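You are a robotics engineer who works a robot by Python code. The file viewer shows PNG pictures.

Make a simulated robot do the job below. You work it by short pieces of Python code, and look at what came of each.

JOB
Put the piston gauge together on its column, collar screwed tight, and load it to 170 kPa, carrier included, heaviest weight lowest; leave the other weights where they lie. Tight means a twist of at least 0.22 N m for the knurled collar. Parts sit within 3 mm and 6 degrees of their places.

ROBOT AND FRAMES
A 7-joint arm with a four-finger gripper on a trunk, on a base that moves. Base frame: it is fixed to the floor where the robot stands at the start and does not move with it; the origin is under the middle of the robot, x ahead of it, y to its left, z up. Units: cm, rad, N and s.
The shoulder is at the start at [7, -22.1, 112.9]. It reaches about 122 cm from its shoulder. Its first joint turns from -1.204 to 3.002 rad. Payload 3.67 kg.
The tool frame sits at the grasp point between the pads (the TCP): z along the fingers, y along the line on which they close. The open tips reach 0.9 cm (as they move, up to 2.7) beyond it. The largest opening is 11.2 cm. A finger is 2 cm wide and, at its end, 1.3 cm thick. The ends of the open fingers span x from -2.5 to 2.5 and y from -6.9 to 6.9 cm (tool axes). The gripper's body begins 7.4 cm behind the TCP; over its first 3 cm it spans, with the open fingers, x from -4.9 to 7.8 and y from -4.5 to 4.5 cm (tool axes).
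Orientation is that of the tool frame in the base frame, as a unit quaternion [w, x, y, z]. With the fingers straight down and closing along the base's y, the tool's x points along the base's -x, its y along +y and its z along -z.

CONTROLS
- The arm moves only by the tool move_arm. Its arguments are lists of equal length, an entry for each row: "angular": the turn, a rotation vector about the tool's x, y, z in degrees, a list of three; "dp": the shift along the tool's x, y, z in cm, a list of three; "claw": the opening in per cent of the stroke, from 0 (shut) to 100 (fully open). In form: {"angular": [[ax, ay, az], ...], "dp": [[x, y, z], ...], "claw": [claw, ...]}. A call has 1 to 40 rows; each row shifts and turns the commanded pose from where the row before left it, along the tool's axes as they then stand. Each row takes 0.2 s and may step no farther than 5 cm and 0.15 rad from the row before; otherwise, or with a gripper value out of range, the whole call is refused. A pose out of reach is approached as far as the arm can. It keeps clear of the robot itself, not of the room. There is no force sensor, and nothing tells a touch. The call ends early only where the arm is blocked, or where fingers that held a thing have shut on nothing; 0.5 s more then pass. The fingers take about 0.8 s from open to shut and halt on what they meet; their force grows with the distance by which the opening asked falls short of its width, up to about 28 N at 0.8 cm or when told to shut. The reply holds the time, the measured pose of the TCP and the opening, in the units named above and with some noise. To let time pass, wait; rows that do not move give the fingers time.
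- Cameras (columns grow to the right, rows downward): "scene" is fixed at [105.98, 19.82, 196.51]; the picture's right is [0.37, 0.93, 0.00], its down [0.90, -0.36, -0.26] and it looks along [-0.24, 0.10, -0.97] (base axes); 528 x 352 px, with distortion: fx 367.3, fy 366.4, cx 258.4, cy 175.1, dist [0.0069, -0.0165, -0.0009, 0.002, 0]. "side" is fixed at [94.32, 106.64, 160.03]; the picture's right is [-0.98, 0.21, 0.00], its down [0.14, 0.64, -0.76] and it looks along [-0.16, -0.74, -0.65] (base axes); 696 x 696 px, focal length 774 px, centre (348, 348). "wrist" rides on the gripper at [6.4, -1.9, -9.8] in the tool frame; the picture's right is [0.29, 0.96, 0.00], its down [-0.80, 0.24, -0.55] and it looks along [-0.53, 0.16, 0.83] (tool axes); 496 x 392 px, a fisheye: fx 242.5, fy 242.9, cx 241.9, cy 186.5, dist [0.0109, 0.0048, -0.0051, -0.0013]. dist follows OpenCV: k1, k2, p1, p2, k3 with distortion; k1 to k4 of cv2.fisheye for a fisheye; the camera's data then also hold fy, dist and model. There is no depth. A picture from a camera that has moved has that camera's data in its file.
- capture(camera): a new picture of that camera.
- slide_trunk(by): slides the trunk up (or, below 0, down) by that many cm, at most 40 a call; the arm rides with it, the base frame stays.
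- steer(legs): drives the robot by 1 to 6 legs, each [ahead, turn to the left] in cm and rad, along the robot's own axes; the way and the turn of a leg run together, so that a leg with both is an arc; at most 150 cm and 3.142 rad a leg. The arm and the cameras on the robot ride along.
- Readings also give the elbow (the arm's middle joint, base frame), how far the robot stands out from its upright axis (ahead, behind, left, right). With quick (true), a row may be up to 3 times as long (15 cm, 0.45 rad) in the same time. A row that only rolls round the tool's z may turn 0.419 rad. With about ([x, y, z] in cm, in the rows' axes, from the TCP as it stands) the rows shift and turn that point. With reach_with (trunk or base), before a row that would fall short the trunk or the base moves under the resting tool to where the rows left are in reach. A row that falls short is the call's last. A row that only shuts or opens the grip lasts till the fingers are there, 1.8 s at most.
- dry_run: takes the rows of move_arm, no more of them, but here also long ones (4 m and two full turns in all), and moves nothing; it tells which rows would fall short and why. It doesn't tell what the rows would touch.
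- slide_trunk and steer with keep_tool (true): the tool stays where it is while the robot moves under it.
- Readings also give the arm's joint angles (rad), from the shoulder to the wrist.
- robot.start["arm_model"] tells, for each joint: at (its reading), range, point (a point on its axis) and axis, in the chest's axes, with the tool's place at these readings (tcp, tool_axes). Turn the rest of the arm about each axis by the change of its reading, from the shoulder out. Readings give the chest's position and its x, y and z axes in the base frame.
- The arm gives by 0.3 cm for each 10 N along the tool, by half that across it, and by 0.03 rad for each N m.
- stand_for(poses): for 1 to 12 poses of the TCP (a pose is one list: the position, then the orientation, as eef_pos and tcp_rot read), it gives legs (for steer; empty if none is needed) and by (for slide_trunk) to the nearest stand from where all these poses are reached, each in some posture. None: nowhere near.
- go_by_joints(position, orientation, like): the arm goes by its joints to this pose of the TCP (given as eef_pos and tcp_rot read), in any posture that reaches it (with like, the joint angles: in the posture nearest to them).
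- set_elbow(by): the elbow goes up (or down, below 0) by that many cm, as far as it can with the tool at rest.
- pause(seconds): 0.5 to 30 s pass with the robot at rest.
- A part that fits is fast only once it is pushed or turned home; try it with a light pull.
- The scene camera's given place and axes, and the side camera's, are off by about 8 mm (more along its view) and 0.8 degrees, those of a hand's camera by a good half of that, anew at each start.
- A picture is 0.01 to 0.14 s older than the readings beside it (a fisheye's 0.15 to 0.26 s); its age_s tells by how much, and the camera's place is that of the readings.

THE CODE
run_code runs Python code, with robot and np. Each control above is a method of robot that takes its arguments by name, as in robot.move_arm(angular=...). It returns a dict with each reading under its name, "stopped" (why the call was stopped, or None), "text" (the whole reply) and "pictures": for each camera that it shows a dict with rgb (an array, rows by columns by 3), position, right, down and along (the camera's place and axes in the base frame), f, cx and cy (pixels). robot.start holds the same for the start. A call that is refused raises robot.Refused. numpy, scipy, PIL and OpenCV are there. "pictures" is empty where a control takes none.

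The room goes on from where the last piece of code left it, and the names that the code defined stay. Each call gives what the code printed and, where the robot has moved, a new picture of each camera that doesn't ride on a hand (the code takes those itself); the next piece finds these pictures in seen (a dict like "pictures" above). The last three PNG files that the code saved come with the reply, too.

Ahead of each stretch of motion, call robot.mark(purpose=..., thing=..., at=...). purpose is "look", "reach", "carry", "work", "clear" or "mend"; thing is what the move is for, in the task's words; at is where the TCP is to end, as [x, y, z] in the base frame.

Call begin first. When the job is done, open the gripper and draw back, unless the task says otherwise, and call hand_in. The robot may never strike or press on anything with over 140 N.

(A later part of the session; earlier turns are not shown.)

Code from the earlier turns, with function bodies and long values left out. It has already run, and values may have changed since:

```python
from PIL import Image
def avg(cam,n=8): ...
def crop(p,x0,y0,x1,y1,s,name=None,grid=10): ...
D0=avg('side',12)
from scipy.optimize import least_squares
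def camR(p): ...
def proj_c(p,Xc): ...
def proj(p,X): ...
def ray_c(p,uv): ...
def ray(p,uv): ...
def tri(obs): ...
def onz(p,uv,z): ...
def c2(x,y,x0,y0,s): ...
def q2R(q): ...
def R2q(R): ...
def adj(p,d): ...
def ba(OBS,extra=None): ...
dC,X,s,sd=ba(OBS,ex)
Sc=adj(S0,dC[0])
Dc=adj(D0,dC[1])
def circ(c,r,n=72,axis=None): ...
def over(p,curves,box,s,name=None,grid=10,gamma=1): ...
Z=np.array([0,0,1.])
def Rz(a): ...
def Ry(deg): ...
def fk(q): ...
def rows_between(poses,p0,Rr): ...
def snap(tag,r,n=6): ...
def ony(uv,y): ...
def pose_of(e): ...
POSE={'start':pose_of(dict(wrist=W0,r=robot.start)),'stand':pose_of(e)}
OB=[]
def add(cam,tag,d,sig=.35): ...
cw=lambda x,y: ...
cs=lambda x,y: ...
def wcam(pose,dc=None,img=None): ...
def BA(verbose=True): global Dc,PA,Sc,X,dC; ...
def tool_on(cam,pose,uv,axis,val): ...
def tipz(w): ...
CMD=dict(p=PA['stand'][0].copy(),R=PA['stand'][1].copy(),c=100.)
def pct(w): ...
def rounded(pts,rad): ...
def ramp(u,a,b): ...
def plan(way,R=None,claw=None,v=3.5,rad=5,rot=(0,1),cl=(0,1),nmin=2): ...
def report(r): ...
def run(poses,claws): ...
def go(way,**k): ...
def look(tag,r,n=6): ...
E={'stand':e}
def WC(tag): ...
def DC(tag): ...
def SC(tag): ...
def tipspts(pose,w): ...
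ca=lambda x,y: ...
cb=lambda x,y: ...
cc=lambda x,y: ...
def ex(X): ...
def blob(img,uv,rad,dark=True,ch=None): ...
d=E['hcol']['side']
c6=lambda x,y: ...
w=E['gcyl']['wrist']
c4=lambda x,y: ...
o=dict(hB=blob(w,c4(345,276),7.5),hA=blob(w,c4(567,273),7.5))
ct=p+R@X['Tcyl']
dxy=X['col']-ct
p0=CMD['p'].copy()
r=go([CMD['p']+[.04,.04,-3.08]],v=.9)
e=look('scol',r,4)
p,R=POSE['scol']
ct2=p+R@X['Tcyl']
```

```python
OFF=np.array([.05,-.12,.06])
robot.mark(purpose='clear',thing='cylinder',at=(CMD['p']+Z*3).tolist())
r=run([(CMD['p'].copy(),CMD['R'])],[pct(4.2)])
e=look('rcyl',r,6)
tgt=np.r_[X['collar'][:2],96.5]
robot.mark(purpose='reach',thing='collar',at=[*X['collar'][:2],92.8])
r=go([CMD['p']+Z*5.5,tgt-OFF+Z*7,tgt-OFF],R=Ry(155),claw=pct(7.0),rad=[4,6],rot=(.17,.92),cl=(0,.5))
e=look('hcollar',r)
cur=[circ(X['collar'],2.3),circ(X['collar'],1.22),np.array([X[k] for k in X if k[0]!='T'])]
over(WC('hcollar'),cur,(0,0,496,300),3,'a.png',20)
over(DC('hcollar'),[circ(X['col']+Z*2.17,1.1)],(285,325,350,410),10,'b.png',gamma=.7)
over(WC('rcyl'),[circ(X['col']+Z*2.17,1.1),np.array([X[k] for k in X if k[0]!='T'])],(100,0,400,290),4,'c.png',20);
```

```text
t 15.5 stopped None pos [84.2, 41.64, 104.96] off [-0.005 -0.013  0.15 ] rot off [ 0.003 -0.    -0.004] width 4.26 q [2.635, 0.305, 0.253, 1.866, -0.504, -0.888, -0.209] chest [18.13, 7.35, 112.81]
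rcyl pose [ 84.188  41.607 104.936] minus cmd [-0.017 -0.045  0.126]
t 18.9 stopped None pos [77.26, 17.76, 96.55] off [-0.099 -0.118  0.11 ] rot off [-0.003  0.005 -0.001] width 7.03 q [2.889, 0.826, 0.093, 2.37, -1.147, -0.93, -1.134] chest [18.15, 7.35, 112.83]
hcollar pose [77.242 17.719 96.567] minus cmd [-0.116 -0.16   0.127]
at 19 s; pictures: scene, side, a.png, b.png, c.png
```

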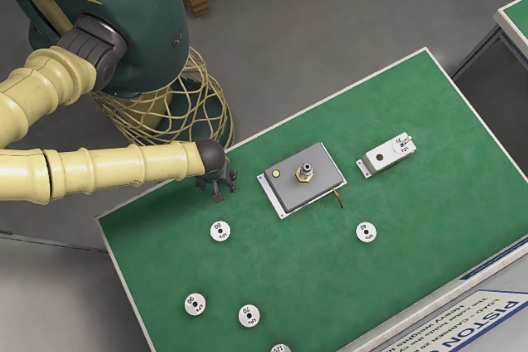

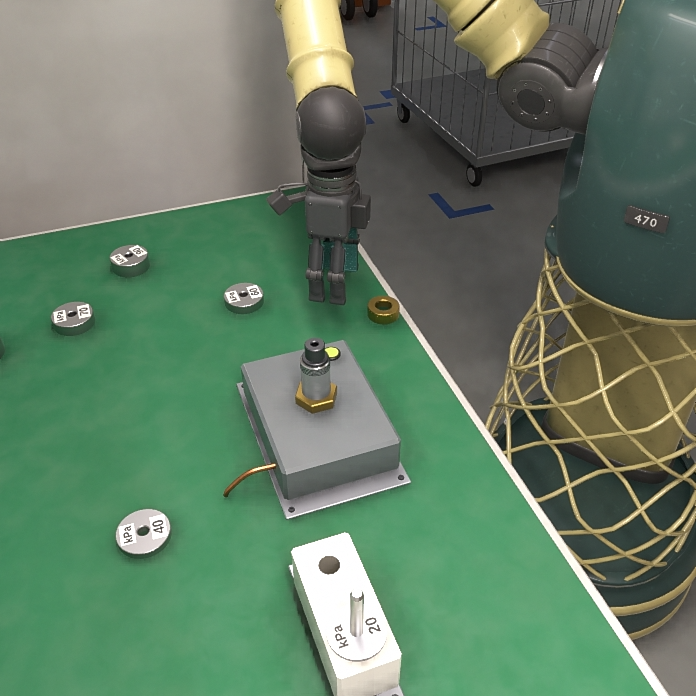

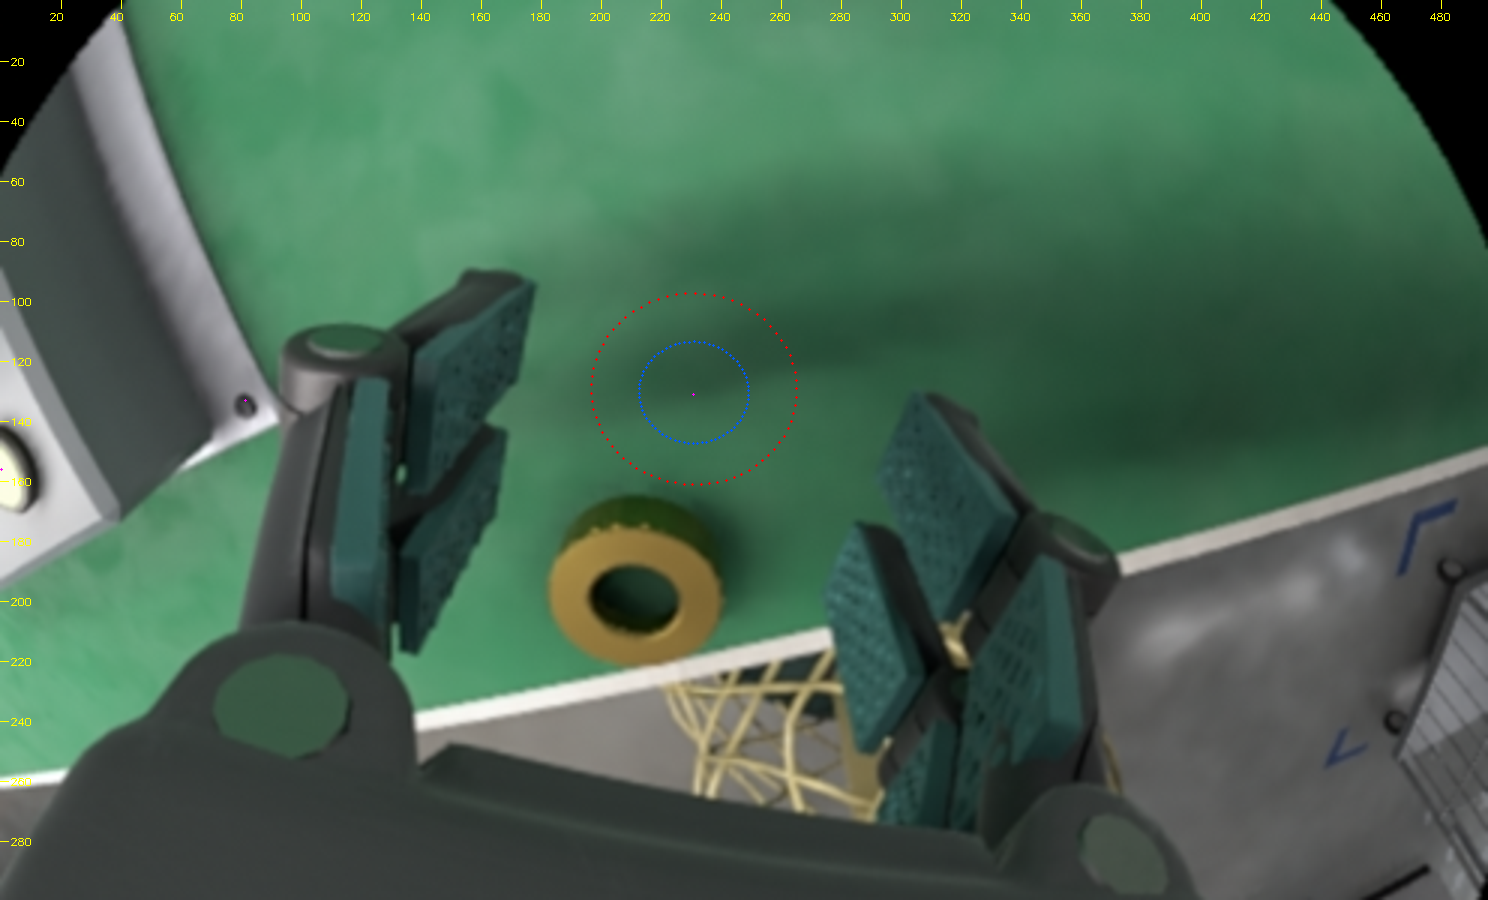

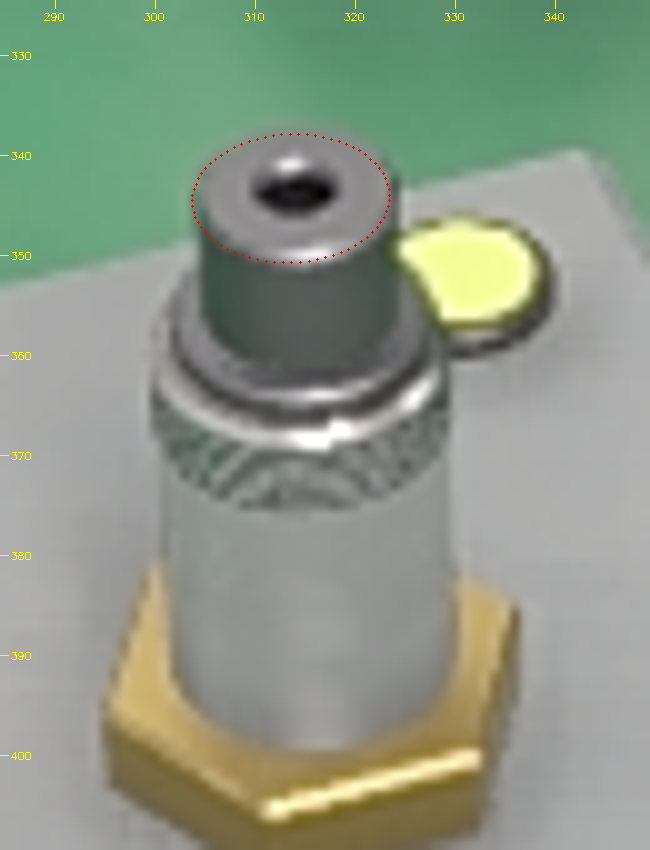

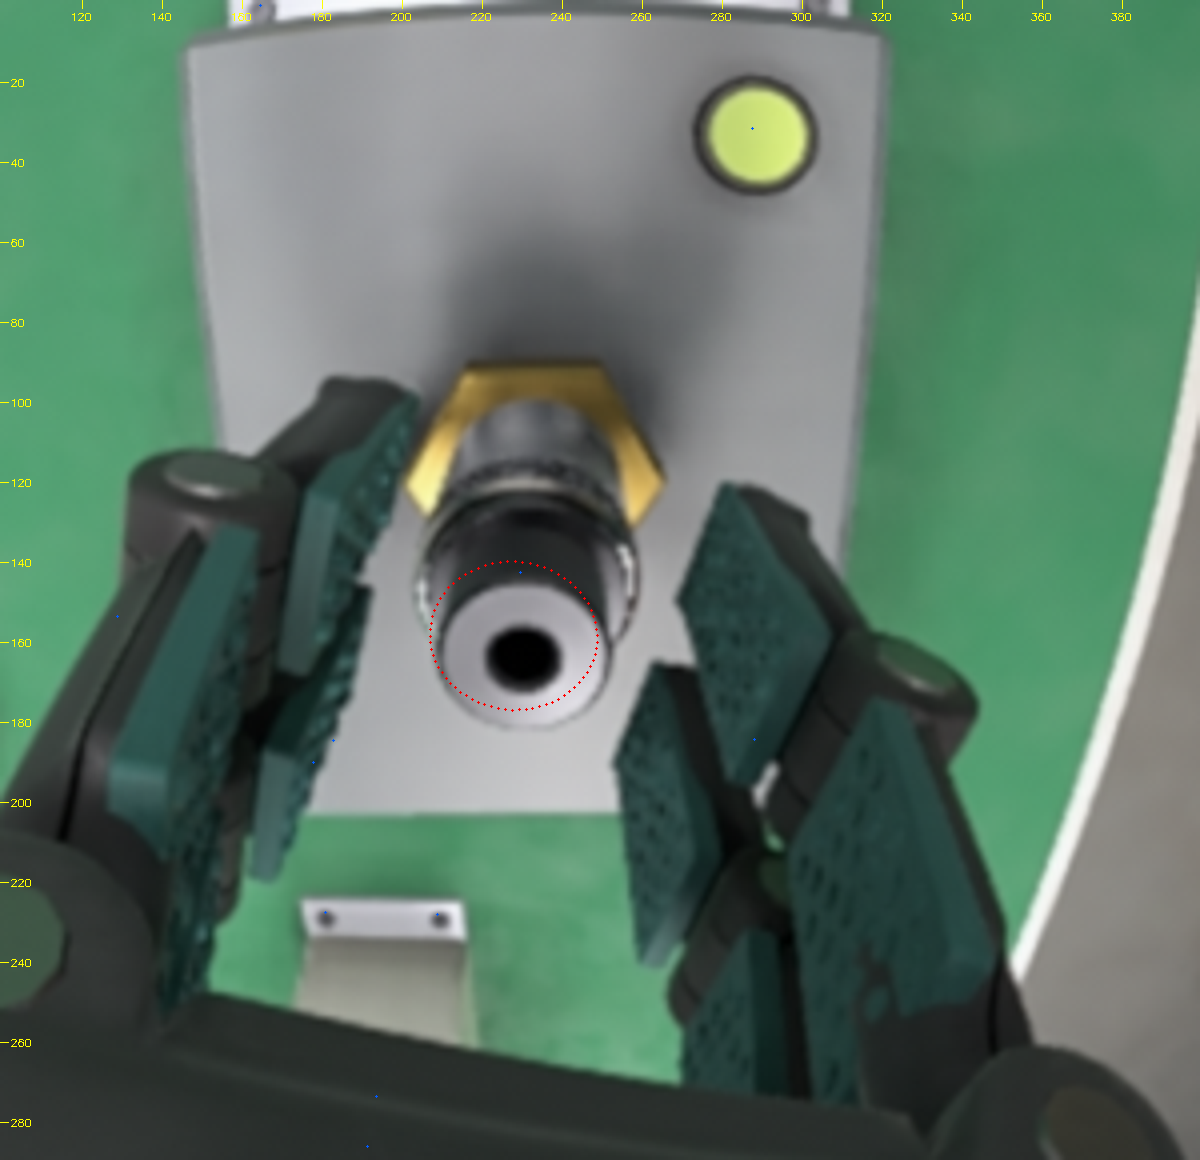

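```python
print(r['elbow'])
S1=avg('scene',6);D1=avg('side',6);W1=avg('wrist',6)
print('still moving?',np.abs(D1['f64'][285:330,360:405]-E['hcollar']['side']['f64'][285:330,360:405]).mean())
a=np.vstack([crop(E[t]['side'],290,270,420,335,6) for t in('scol','rcyl','hcollar')]); Image.fromarray(a).save('a.png')
crop(W1,170,150,255,235,10,'b.png')
Image.fromarray(np.clip(np.abs(D1['f64']-D0['f64'])*3,0,255).astype(np.uint8)).save('c.png')
# cabinet's near vertical edge
def plane(c,a,b):
    n=np.cross(*ray(c,[a,b])); return n/np.linalg.norm(n),n@c['position']/np.linalg.norm(n)
n1,d1=plane(Sc,(0,232),(105,251)); n2,d2=plane(Dc,(305,0),(311,180))
for z in (50,100,150): print(np.linalg.solve([n1,n2,Z],[d1,d2,z]))
```

```text
[74.19, -21.67, 146.27]
still moving? 0.35508916323731143
[ 70.549 -42.501  50.   ]
[ 70.367 -41.732 100.   ]
[ 70.184 -40.963 150.   ]
at 19 s; pictures: a.png, b.png, c.png
```

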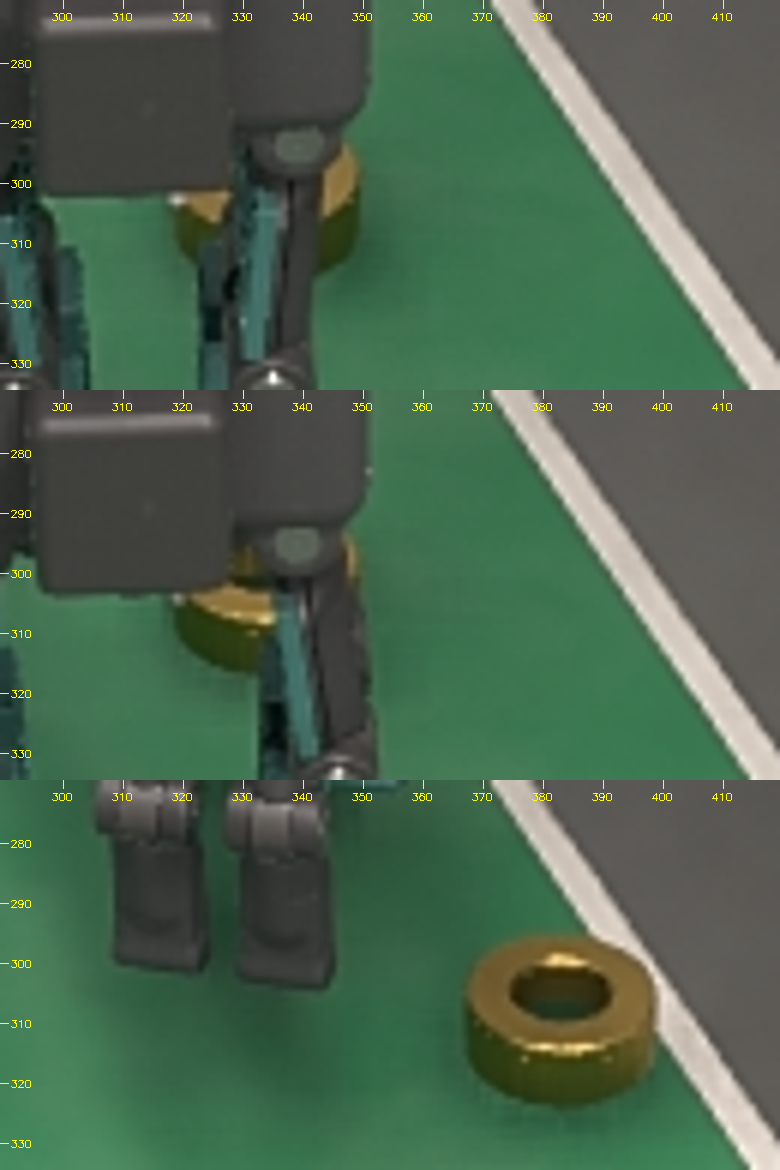

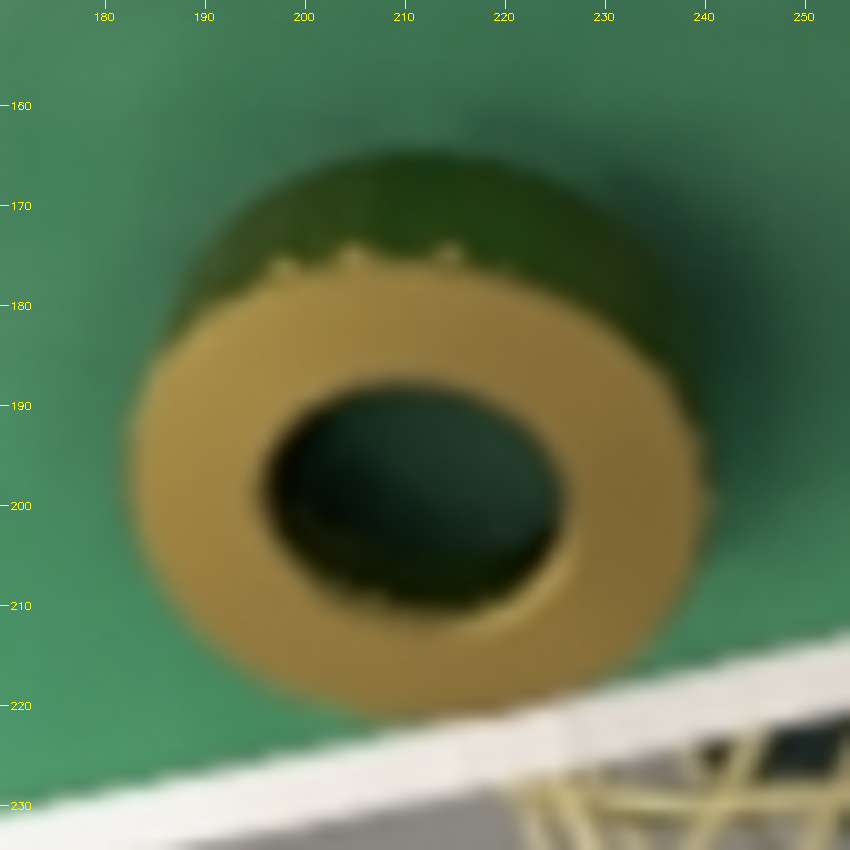

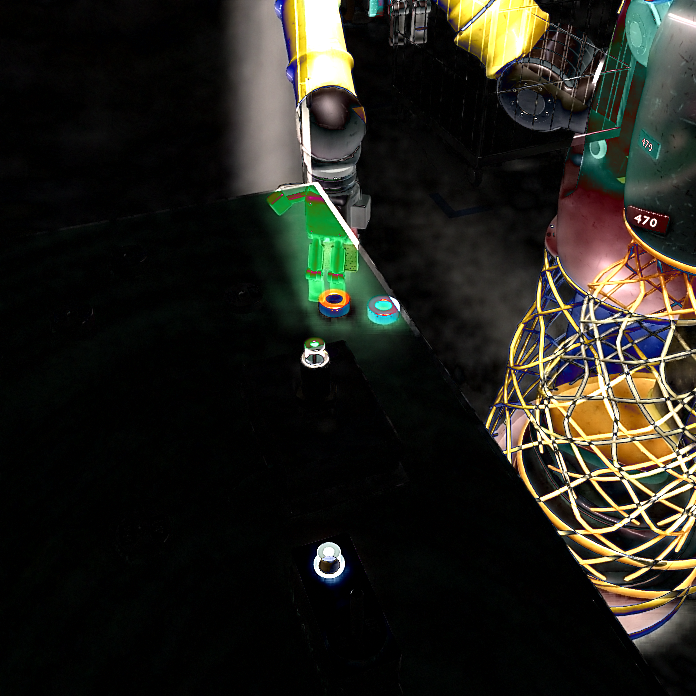

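```python
from scipy.ndimage import map_coordinates
def edgefit(cam,c,rad,ang=(0,360),half=2.5,ch=None,n=90,fixr=False,sign=0,mask=None):
    # fit a level circle (x,y,r at given z) to the strongest colour edge near it
    c=np.array(c,float); img=cam['f64']; t=np.radians(np.concatenate([np.linspace(a,b,max(3,int(n*(b-a)/360))) for a,b in np.reshape(ang,(-1,2))])); U=np.c_[np.cos(t),np.sin(t),0*t]
    for it in range(4):
        uv=proj(cam,c+rad*U); nn=proj(cam,c+(rad+.05)*U)-uv; nn/=np.linalg.norm(nn,axis=1)[:,None]
        ss=np.linspace(-half,half,41); pts=uv[:,None]+nn[:,None]*ss[None,:,None]
        V=np.stack([map_coordinates(img[...,k],[pts[...,1],pts[...,0]],order=3,mode='nearest') for k in range(3)],-1)
        G=np.gradient(V,axis=1); G=np.linalg.norm(G,axis=2) if ch is None else (np.abs(G@np.array(ch,float)) if sign==0 else sign*(G@np.array(ch,float)))
        ep=pts[np.arange(len(t)),G.argmax(1)]; Pw=onz(cam,ep,c[2])
        s=least_squares(lambda x:np.r_[np.hypot(*(Pw[:,:2]-x[:2]).T)-x[2],(x[2]-rad)*(100 if fixr else 0)],[c[0],c[1],rad],loss='cauchy',f_scale=.03)
        c[:2]=s.x[:2]; rad=rad if fixr else s.x[2]
    return c,round(rad,3),np.median(np.abs(s.fun)).round(3)
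c0,res=tri([(WC('hcollar'),c2(413,503,170,150,10)),(Dc,c2(561,991-780,290,270,6))]); print(c0,res)
cw_=edgefit(WC('hcollar'),c0,2.3,ch=[1,-1,0],sign=-1);cd_=edgefit(DC('hcollar'),c0,2.3,ch=[1,-1,0],sign=-1);print(cw_,cd_)
print(edgefit(WC('hcollar'),c0,1.22,ch=[1,-1,0],sign=1))
add('wrist','hcollar',dict(collar2=proj(WC('hcollar'),cw_[0])[0],sD=blob(E['hcollar']['wrist'],(81.5,134.5),6)),.35)
add('side',None,dict(collar2=proj(Dc,cd_[0])[0]),.35)
ccw=edgefit(WC('rcyl'),onz(WC('rcyl'),(230.5,163.5),103.9)[0],1.08,half=3); print(ccw)
w=E['rcyl']['wrist'];c4=lambda x,y:c2(x,y,100,0,4)
add('wrist','rcyl',dict(cyl2=proj(WC('rcyl'),ccw[0])[0],lamp=blob(w,c4(758,135),16,False,[0,1,-1]),hB=blob(w,c4(326,918),4),hA=blob(w,c4(440,920),4)),.35)
add('side',None,dict(cyl2=c2(296,188,285,325,10)),.35)
ex1=ex
def ex(X): return np.r_[ex1(X),(X['cyl2'][:2]-X['col'][:2])/.04,(X['cyl2'][2]-X['col'][2]-X['cyl'][2]+X['hole'][2])/.05,(X['collar2'][2]-X['collar'][2])/.04]
BA(False); print({k:X[k] for k in('col','cyl2','collar2','collar')},PA['hcollar'][0]-CMD['p'])
OFF=PA['hcollar'][0]-CMD['p']
tgt=np.r_[X['collar2'][:2],X['collar2'][2]+1.2]
ps,cl=plan([tgt-OFF+Z*3.3,tgt-OFF],claw=pct(6.2),v=2,rad=1.5,cl=(.6,1))
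def dry(ps,cl):
    ang,dp=rows_between(ps,CMD['p'],CMD['R']); print(robot.dry_run(angular=ang,dp=dp,claw=cl)['text'])
dry(ps,cl); print(np.array([p for p,_ in ps]))
```

```text
[70.942 20.427 90.9  ] [array([1.7, 4.9]), array([-2.2,  2. ])]
(array([71.443, 20.455, 90.9  ]), np.float64(2.437), np.float64(0.023)) (array([70.544, 20.153, 90.9  ]), np.float64(2.328), np.float64(0.043))
(array([71.434, 20.461, 90.9  ]), np.float64(1.215), np.float64(0.023))
(array([ 84.172,  41.823, 103.9  ]), np.float64(1.114), np.float64(0.022))
{'col': array([ 84.283,  41.61 , 101.822]), 'cyl2': array([ 84.257,  41.615, 104.08 ]), 'collar2': array([71.578, 20.424, 91.205]), 'collar': array([77.425, 17.748, 91.273])} [-0.117 -0.146  0.161]
every row is in reach
[[77.003 18.048 96.384]
 [75.935 18.555 96.215]
 [74.154 19.401 95.933]
 [72.4   20.235 95.541]
 [71.695 20.57  93.837]
 [71.695 20.57  92.643]
 [71.695 20.57  92.244]]
at 19 s; pictures: scene, side
```

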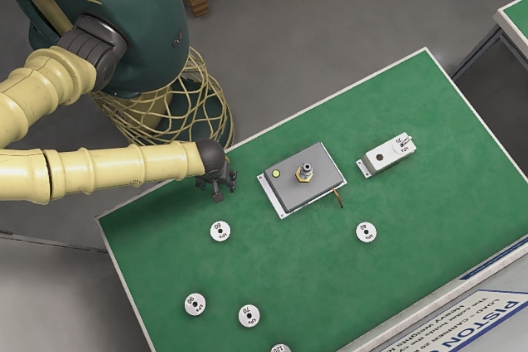

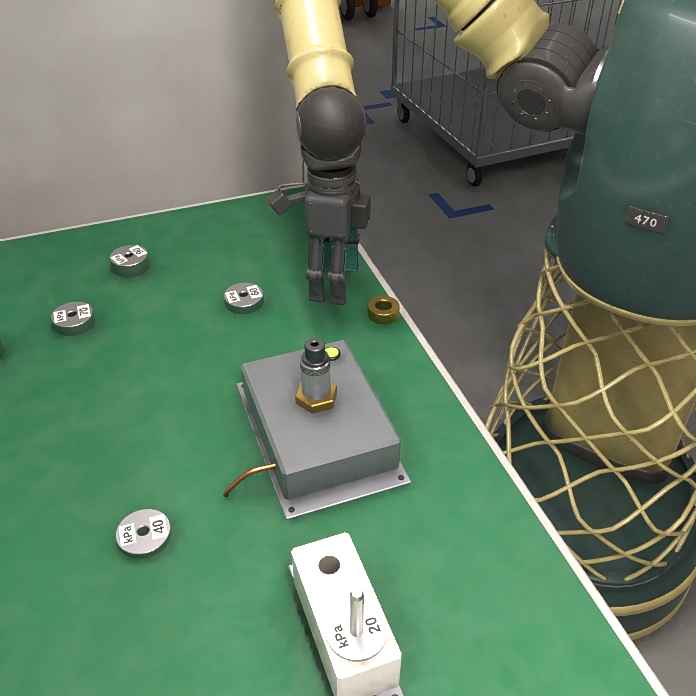

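```python
OB[:]=[o for o in OB if o[2]!='collar2']
print([E['hcollar'][c]['age_s'] for c in('wrist','side')])
r=robot.pause(seconds=.5); report(r)
e=look('hcollar2',r)
zc=91.56
for t in('hcollar','hcollar2'):
    cd_=edgefit(DC(t),onz(Dc,(383,304.7),zc)[0],2.3,ch=[1,-1,0],sign=-1,half=4);print(t,cd_)
cur=[circ(cd_[0],2.3),circ(cd_[0],1.22),np.array([X[k] for k in X if k[0]!='T'])]
over(WC('hcollar2'),cur,(0,0,496,300),3,'a.png',20);
```

```text
[0.182, 0.051]
t 19.5 stopped None pos [77.27, 17.76, 96.56] off [-0.089 -0.118  0.12 ] rot off [-0.003  0.005 -0.001] width 7.03 q [2.889, 0.824, 0.093, 2.37, -1.147, -0.93, -1.133] chest [18.16, 7.34, 112.83]
hcollar2 pose [77.257 17.719 96.572] minus cmd [-0.101 -0.159  0.132]
hcollar (array([70.831, 21.064, 91.56 ]), np.float64(2.295), np.float64(0.036))
hcollar2 (array([70.494, 21.166, 91.56 ]), np.float64(2.305), np.float64(0.033))
at 20 s; pictures: scene, side, a.png
```

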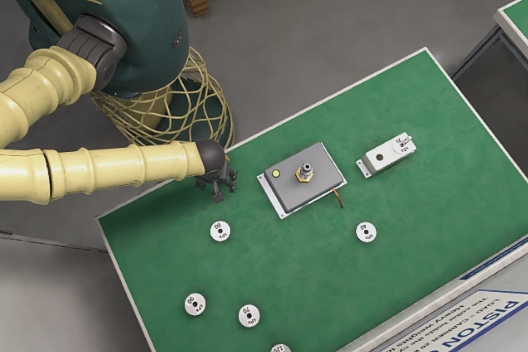

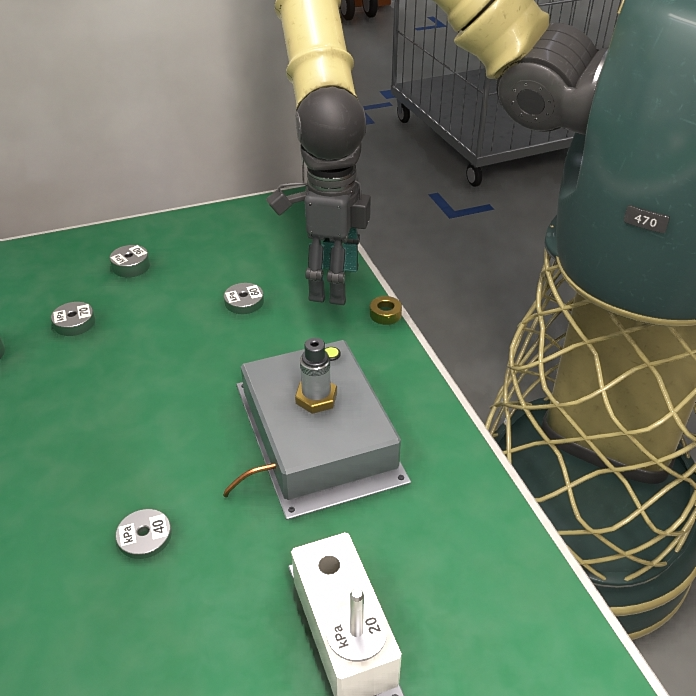

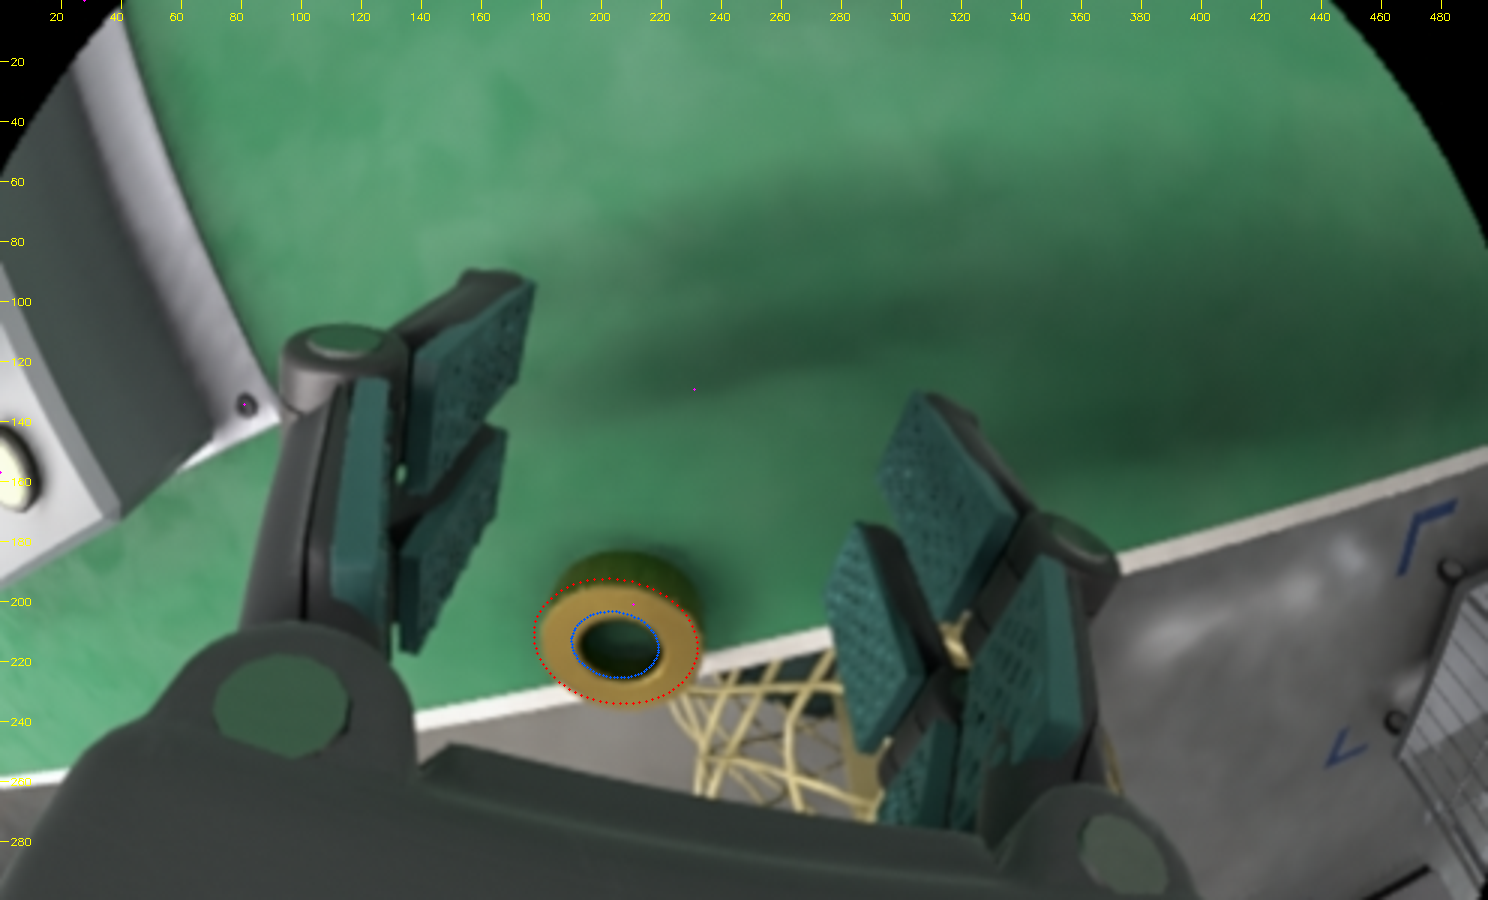

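```python
t='hcollar2'
cw_=edgefit(WC(t),cd_[0],2.3,ch=[1,-1,0],sign=-1,half=4);print(cw_)
OB[:]=[o for o in OB if o[1]!='hcollar']
add('wrist',t,dict(collar2=proj(WC(t),cw_[0])[0],sD=blob(E[t]['wrist'],(81.5,134.5),6)),.35)
add('side',None,dict(collar2=proj(Dc,cd_[0])[0]),.3)
X['collar2']=cd_[0].copy()
BA()
OFF=PA[t][0]-CMD['p'];print(OFF)
print(edgefit(WC(t),X['collar2'],2.3,ch=[1,-1,0],sign=-1),edgefit(WC(t),X['collar2'],1.2,ch=[1,-1,0],sign=1))
tgt=np.r_[X['collar2'][:2],X['collar2'][2]+1.2]
ps,cl=plan([tgt-OFF+Z*3.3,tgt-OFF],claw=pct(6.2),v=2,rad=1.5,cl=(.6,1))
dry(ps,cl); print(np.array([p for p,_ in ps]))
over(WC(t),[circ(X['collar2'],2.3),circ(X['collar2']-1.75*Z,2.3)],(165,170,250,250),10,'a.png');
```

```text
(array([70.277, 21.056, 91.56 ]), np.float64(2.331), np.float64(0.023))
scene None rms 0.13 []
side None rms 0.14 []
wrist start rms 0.13 []
wrist stand rms 0.29 []
side stand rms 0.27 []
wrist hcyl rms 0.16 []
side hcyl rms 0.43 []
wrist hcol rms 0.18 []
side hcol rms 0.13 []
wrist gcyl rms 0.09 []
side gcyl rms 0.23 []
wrist rcyl rms 0.18 []
wrist hcollar2 rms 0.06 []
[[-0.012 -0.686 -0.943 -0.001 -0.006 -0.008]
 [-0.063 -0.295  0.002 -0.007 -0.001  0.004]
 [ 0.558  0.823 -0.008 -0.006  0.006  0.002]] 
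 [[0.339 0.486 0.144 0.004 0.003 0.001]
 [0.093 0.139 0.11  0.002 0.001 0.001]
 [0.022 0.028 0.045 0.001 0.001 0.001]] 35.81934569125522
gcyl [-0.026 -0.004  0.005]
hcol [-0.027  0.045 -0.   ]
hcollar2 [ 0.018  0.012 -0.   ]
hcyl [ 0.004 -0.004  0.001]
rcyl [ 0.049 -0.075 -0.056]
stand [-0.004 -0.001  0.039]
start [-0.007  0.013  0.003]
Tam0 [-2.5   -2.55   2.585] [0.019 0.019 0.041]
Tam1 [-0.512 -2.546  2.584] [0.018 0.018 0.041]
Tam3 [ 2.497 -2.544  2.584] [0.018 0.018 0.041]
Tap0 [-2.5    2.54   2.586] [0.018 0.019 0.041]
Tap1 [-0.51   2.546  2.585] [0.018 0.019 0.041]
Tap2 [0.511 2.544 2.585] [0.018 0.019 0.041]
Tap3 [2.501 2.546 2.585] [0.018 0.018 0.041]
Tcyl [ 0.005 -0.019  1.059] [0.031 0.02  0.059]
TpivM [-2.678 -2.805 -7.773] [0.075 0.015 0.075]
TpivP [-2.677  2.804 -7.772] [0.075 0.015 0.075]
col [ 84.246  41.593 101.852] [0.039 0.051 0.075]
collar [77.336 17.767 91.61 ] [0.061 0.072 0.081]
collar2 [70.351 21.048 91.608] [0.055 0.045 0.077]
cyl [87.252 64.181 97.679] [0.037 0.038 0.065]
cyl2 [ 84.227  41.597 104.106] [0.03  0.042 0.059]
hA [85.708 60.04  90.34 ] [0.035 0.039 0.084]
hB [89.815 60.587 90.346] [0.037 0.041 0.087]
hole [87.234 64.226 95.454] [0.04  0.048 0.071]
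lamp [81.002 34.26  96.023] [0.035 0.042 0.083]
pA [90.058 54.029 90.208] [0.053 0.069 0.099]
pC [93.184 31.275 90.225] [0.059 0.086 0.101]
pipe [96.31  49.323 90.244] [0.054 0.081 0.119]
sA [89.371 52.99  90.335] [0.052 0.06  0.072]
sB [76.318 51.211 90.329] [0.048 0.046 0.07 ]
sC [92.219 31.939 90.328] [0.054 0.056 0.074]
sD [79.185 30.166 90.326] [0.039 0.042 0.069]
stembase [86.244 71.722 95.7  ] [0.042 0.046 0.072]
stemtop [ 86.223  71.656 101.964] [0.038 0.045 0.06 ]
tc [ 73.665 -19.153  89.894] [0.082 0.104 0.137]
w40 [105.473  52.686  90.89 ] [0.058 0.08  0.119]
w60 [90.128 13.497 91.377] [0.065 0.078 0.104]
w70 [114.582  13.186  91.694] [0.076 0.112 0.136]
w90 [106.531   0.491  92.175] [0.08  0.093 0.122]
[-0.084 -0.147  0.131]
(array([70.346, 21.049, 91.608]), np.float64(2.322), np.float64(0.021)) (array([70.377, 21.04 , 91.608]), np.float64(1.122), np.float64(0.014))
every row is in reach
[[77.022 18.04  96.417]
 [76.013 18.523 96.35 ]
 [74.331 19.329 96.237]
 [72.648 20.135 96.124]
 [71.002 20.924 95.827]
 [70.435 21.195 94.171]
 [70.435 21.195 93.05 ]
 [70.435 21.195 92.676]]
at 20 s; pictures: scene, side, a.png
```

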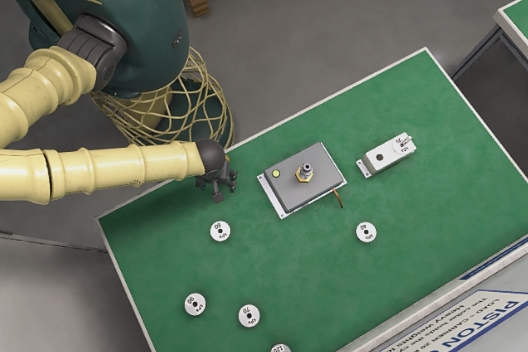

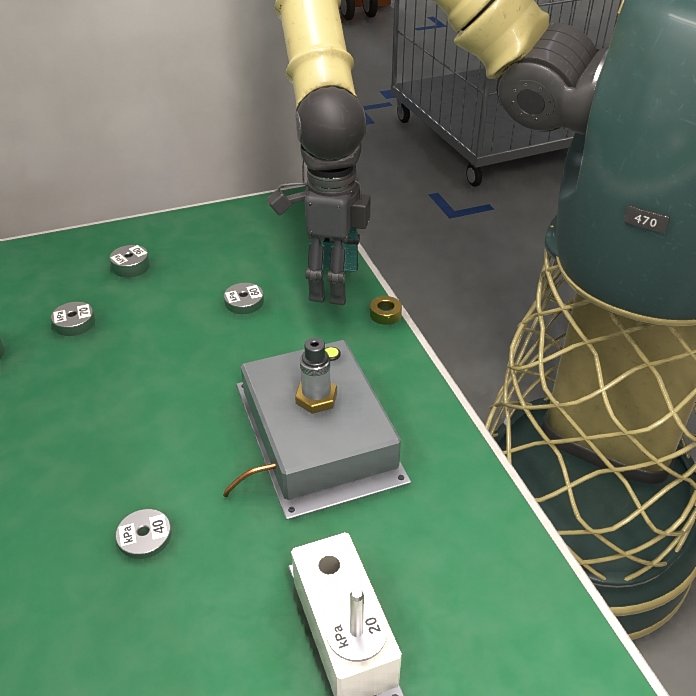

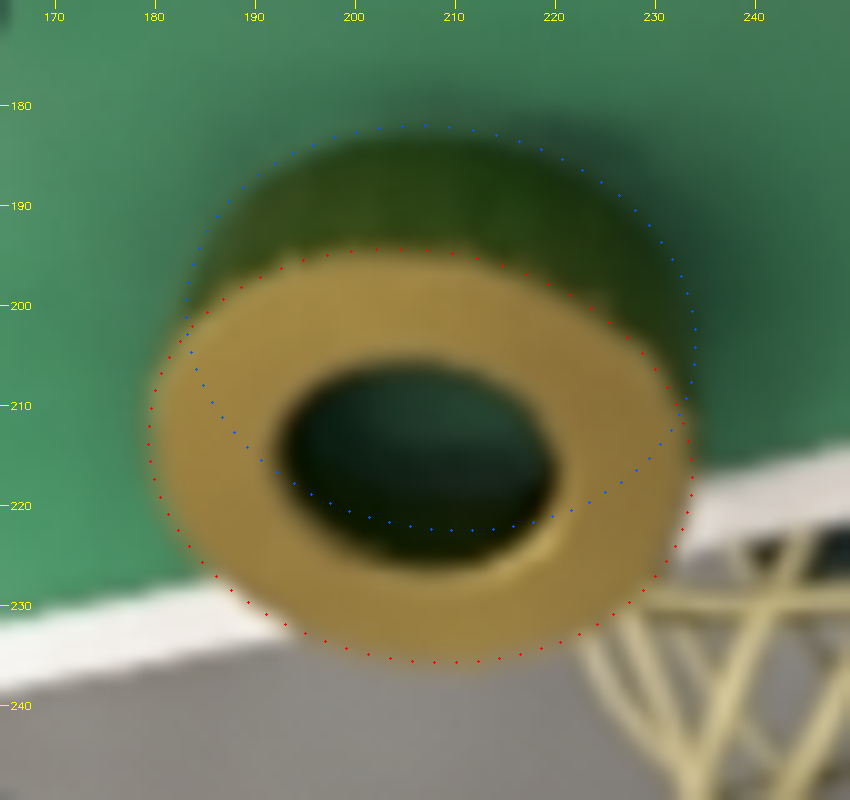

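```python
tgt=np.r_[X['collar2'][:2],92.93]
robot.mark(purpose='reach',thing='collar',at=tgt.tolist())
r=go([tgt-OFF+Z*3.2,tgt-OFF],claw=pct(6.2),v=2,rad=1.5,cl=(.6,1))
e=look('acollar',r,4)
c_=edgefit(WC('acollar'),X['collar2'],2.32,ch=[1,-1,0],sign=-1,half=6); dd=c_[0]-POSE['acollar'][0]; print(c_,dd,r['elbow'])
if np.hypot(*dd[:2])<.3 and c_[2]<.06 and not r['stopped']:
    r=run([(CMD['p'].copy(),CMD['R'])],[pct(3.4)])
    e=look('gcollar',r,6)
t=e['tag']
over(WC(t),[circ(X['collar2'],2.32)],(100,30,400,290),4,'a.png',20);
```

```text
t 21.6 stopped None pos [70.16, 21.11, 92.85] off [-0.275 -0.085  0.051] rot off [ 0.002 -0.     0.001] width 6.2 q [2.738, 0.691, 0.204, 2.468, -1.227, -0.766, -0.892] chest [18.14, 7.35, 112.85]
acollar pose [70.221 21.224 92.873] minus cmd [-0.214  0.028  0.074]
(array([70.288, 21.122, 91.608]), np.float64(2.32), np.float64(0.02)) [ 0.067 -0.102 -1.265] [75.17, -12.88, 148.77]
t 22.1 stopped None pos [70.32, 21.06, 92.87] off [-0.115 -0.135  0.071] rot off [0.002 0.002 0.001] width 4.36 q [2.738, 0.693, 0.202, 2.468, -1.227, -0.766, -0.892] chest [18.16, 7.35, 112.85]
gcollar pose [70.287 21.109 92.84 ] minus cmd [-0.148 -0.086  0.042]
at 22 s; pictures: scene, side, a.png
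```

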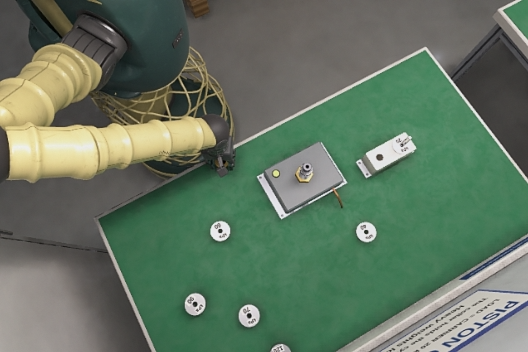

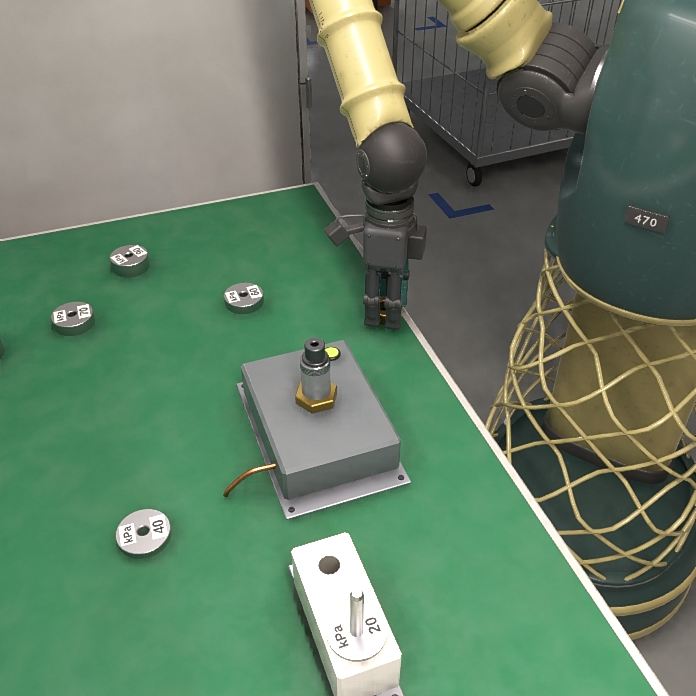

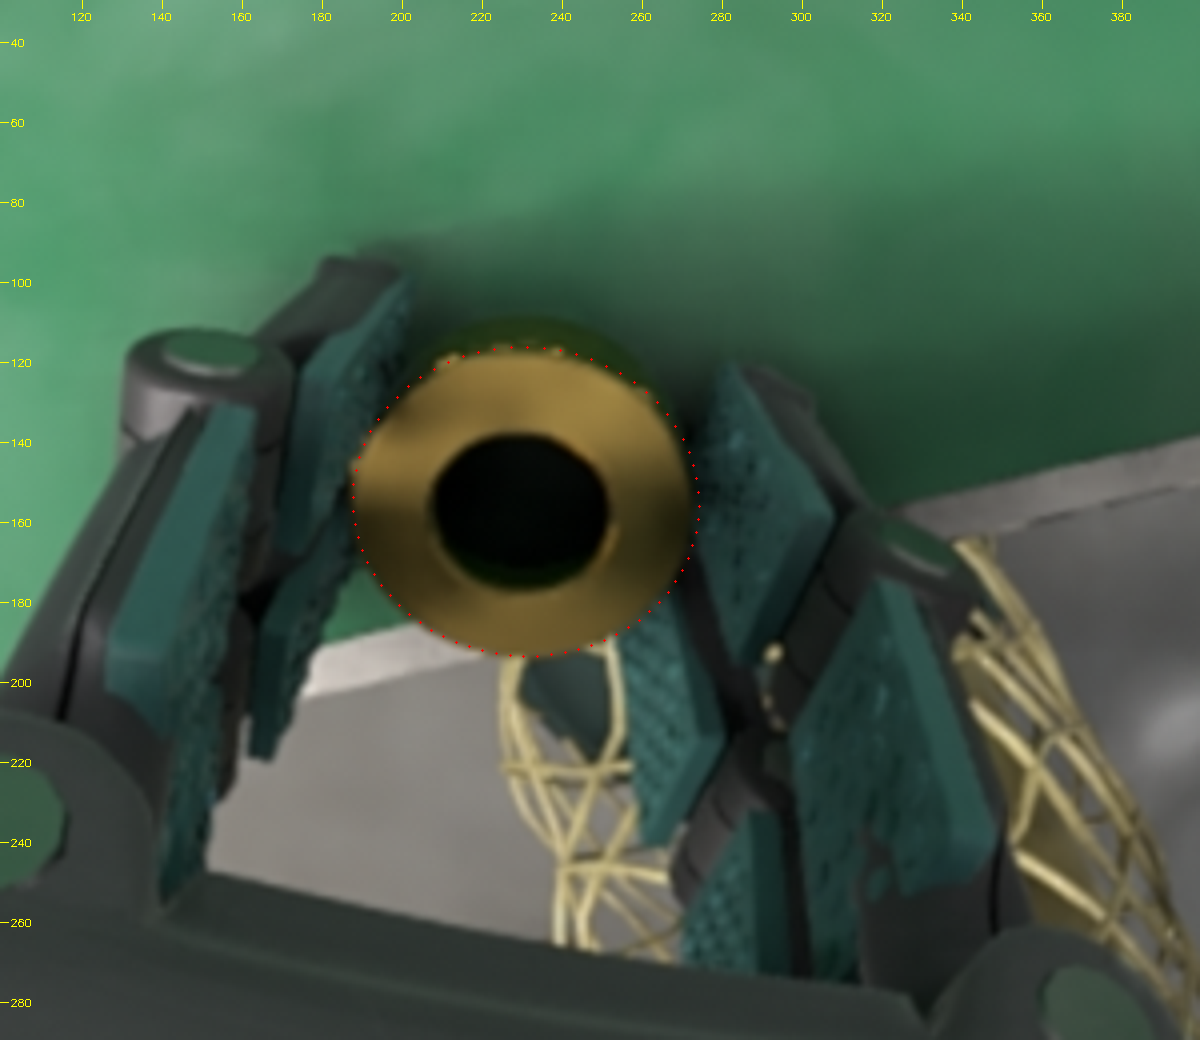

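```python
OFF=np.array([.03,-.1,.08])
AX=(X['col'][:2]+X['cyl2'][:2])/2
tgt=np.r_[AX,107.9]
robot.mark(purpose='carry',thing='collar',at=[*AX,104.6])
r=go([np.r_[CMD['p'][:2],103],tgt-OFF+Z*4,tgt-OFF],R=Ry(228),rad=[8,4],v=3,rot=(.08,.9))
e=look('hc2',r)
cur=[circ(X['cyl2'],1.1),circ(X['cyl2'],.47),np.array([X[k] for k in X if k[0]!='T'])]
over(WC('hc2'),cur,(60,0,440,290),3.5,'a.png',20)
p,R=POSE['hc2']
over(DC('hc2'),cur+[circ(p-1.25*Z,2.32),circ(p-2.85*Z,2.32)],(255,230,375,420),6,'b.png',gamma=.7);
```

```text
t 25.5 stopped None pos [84.09, 41.69, 108.05] off [-0.116 -0.005  0.23 ] rot off [ 0.004 -0.     0.003] width 4.36 q [2.461, 0.663, 0.703, 1.845, -0.958, -1.229, -2.426] chest [18.16, 7.38, 112.82]
hc2 pose [ 84.123  41.591 108.024] minus cmd [-0.083 -0.104  0.204]
at 26 s; pictures: scene, side, a.png, b.png
```

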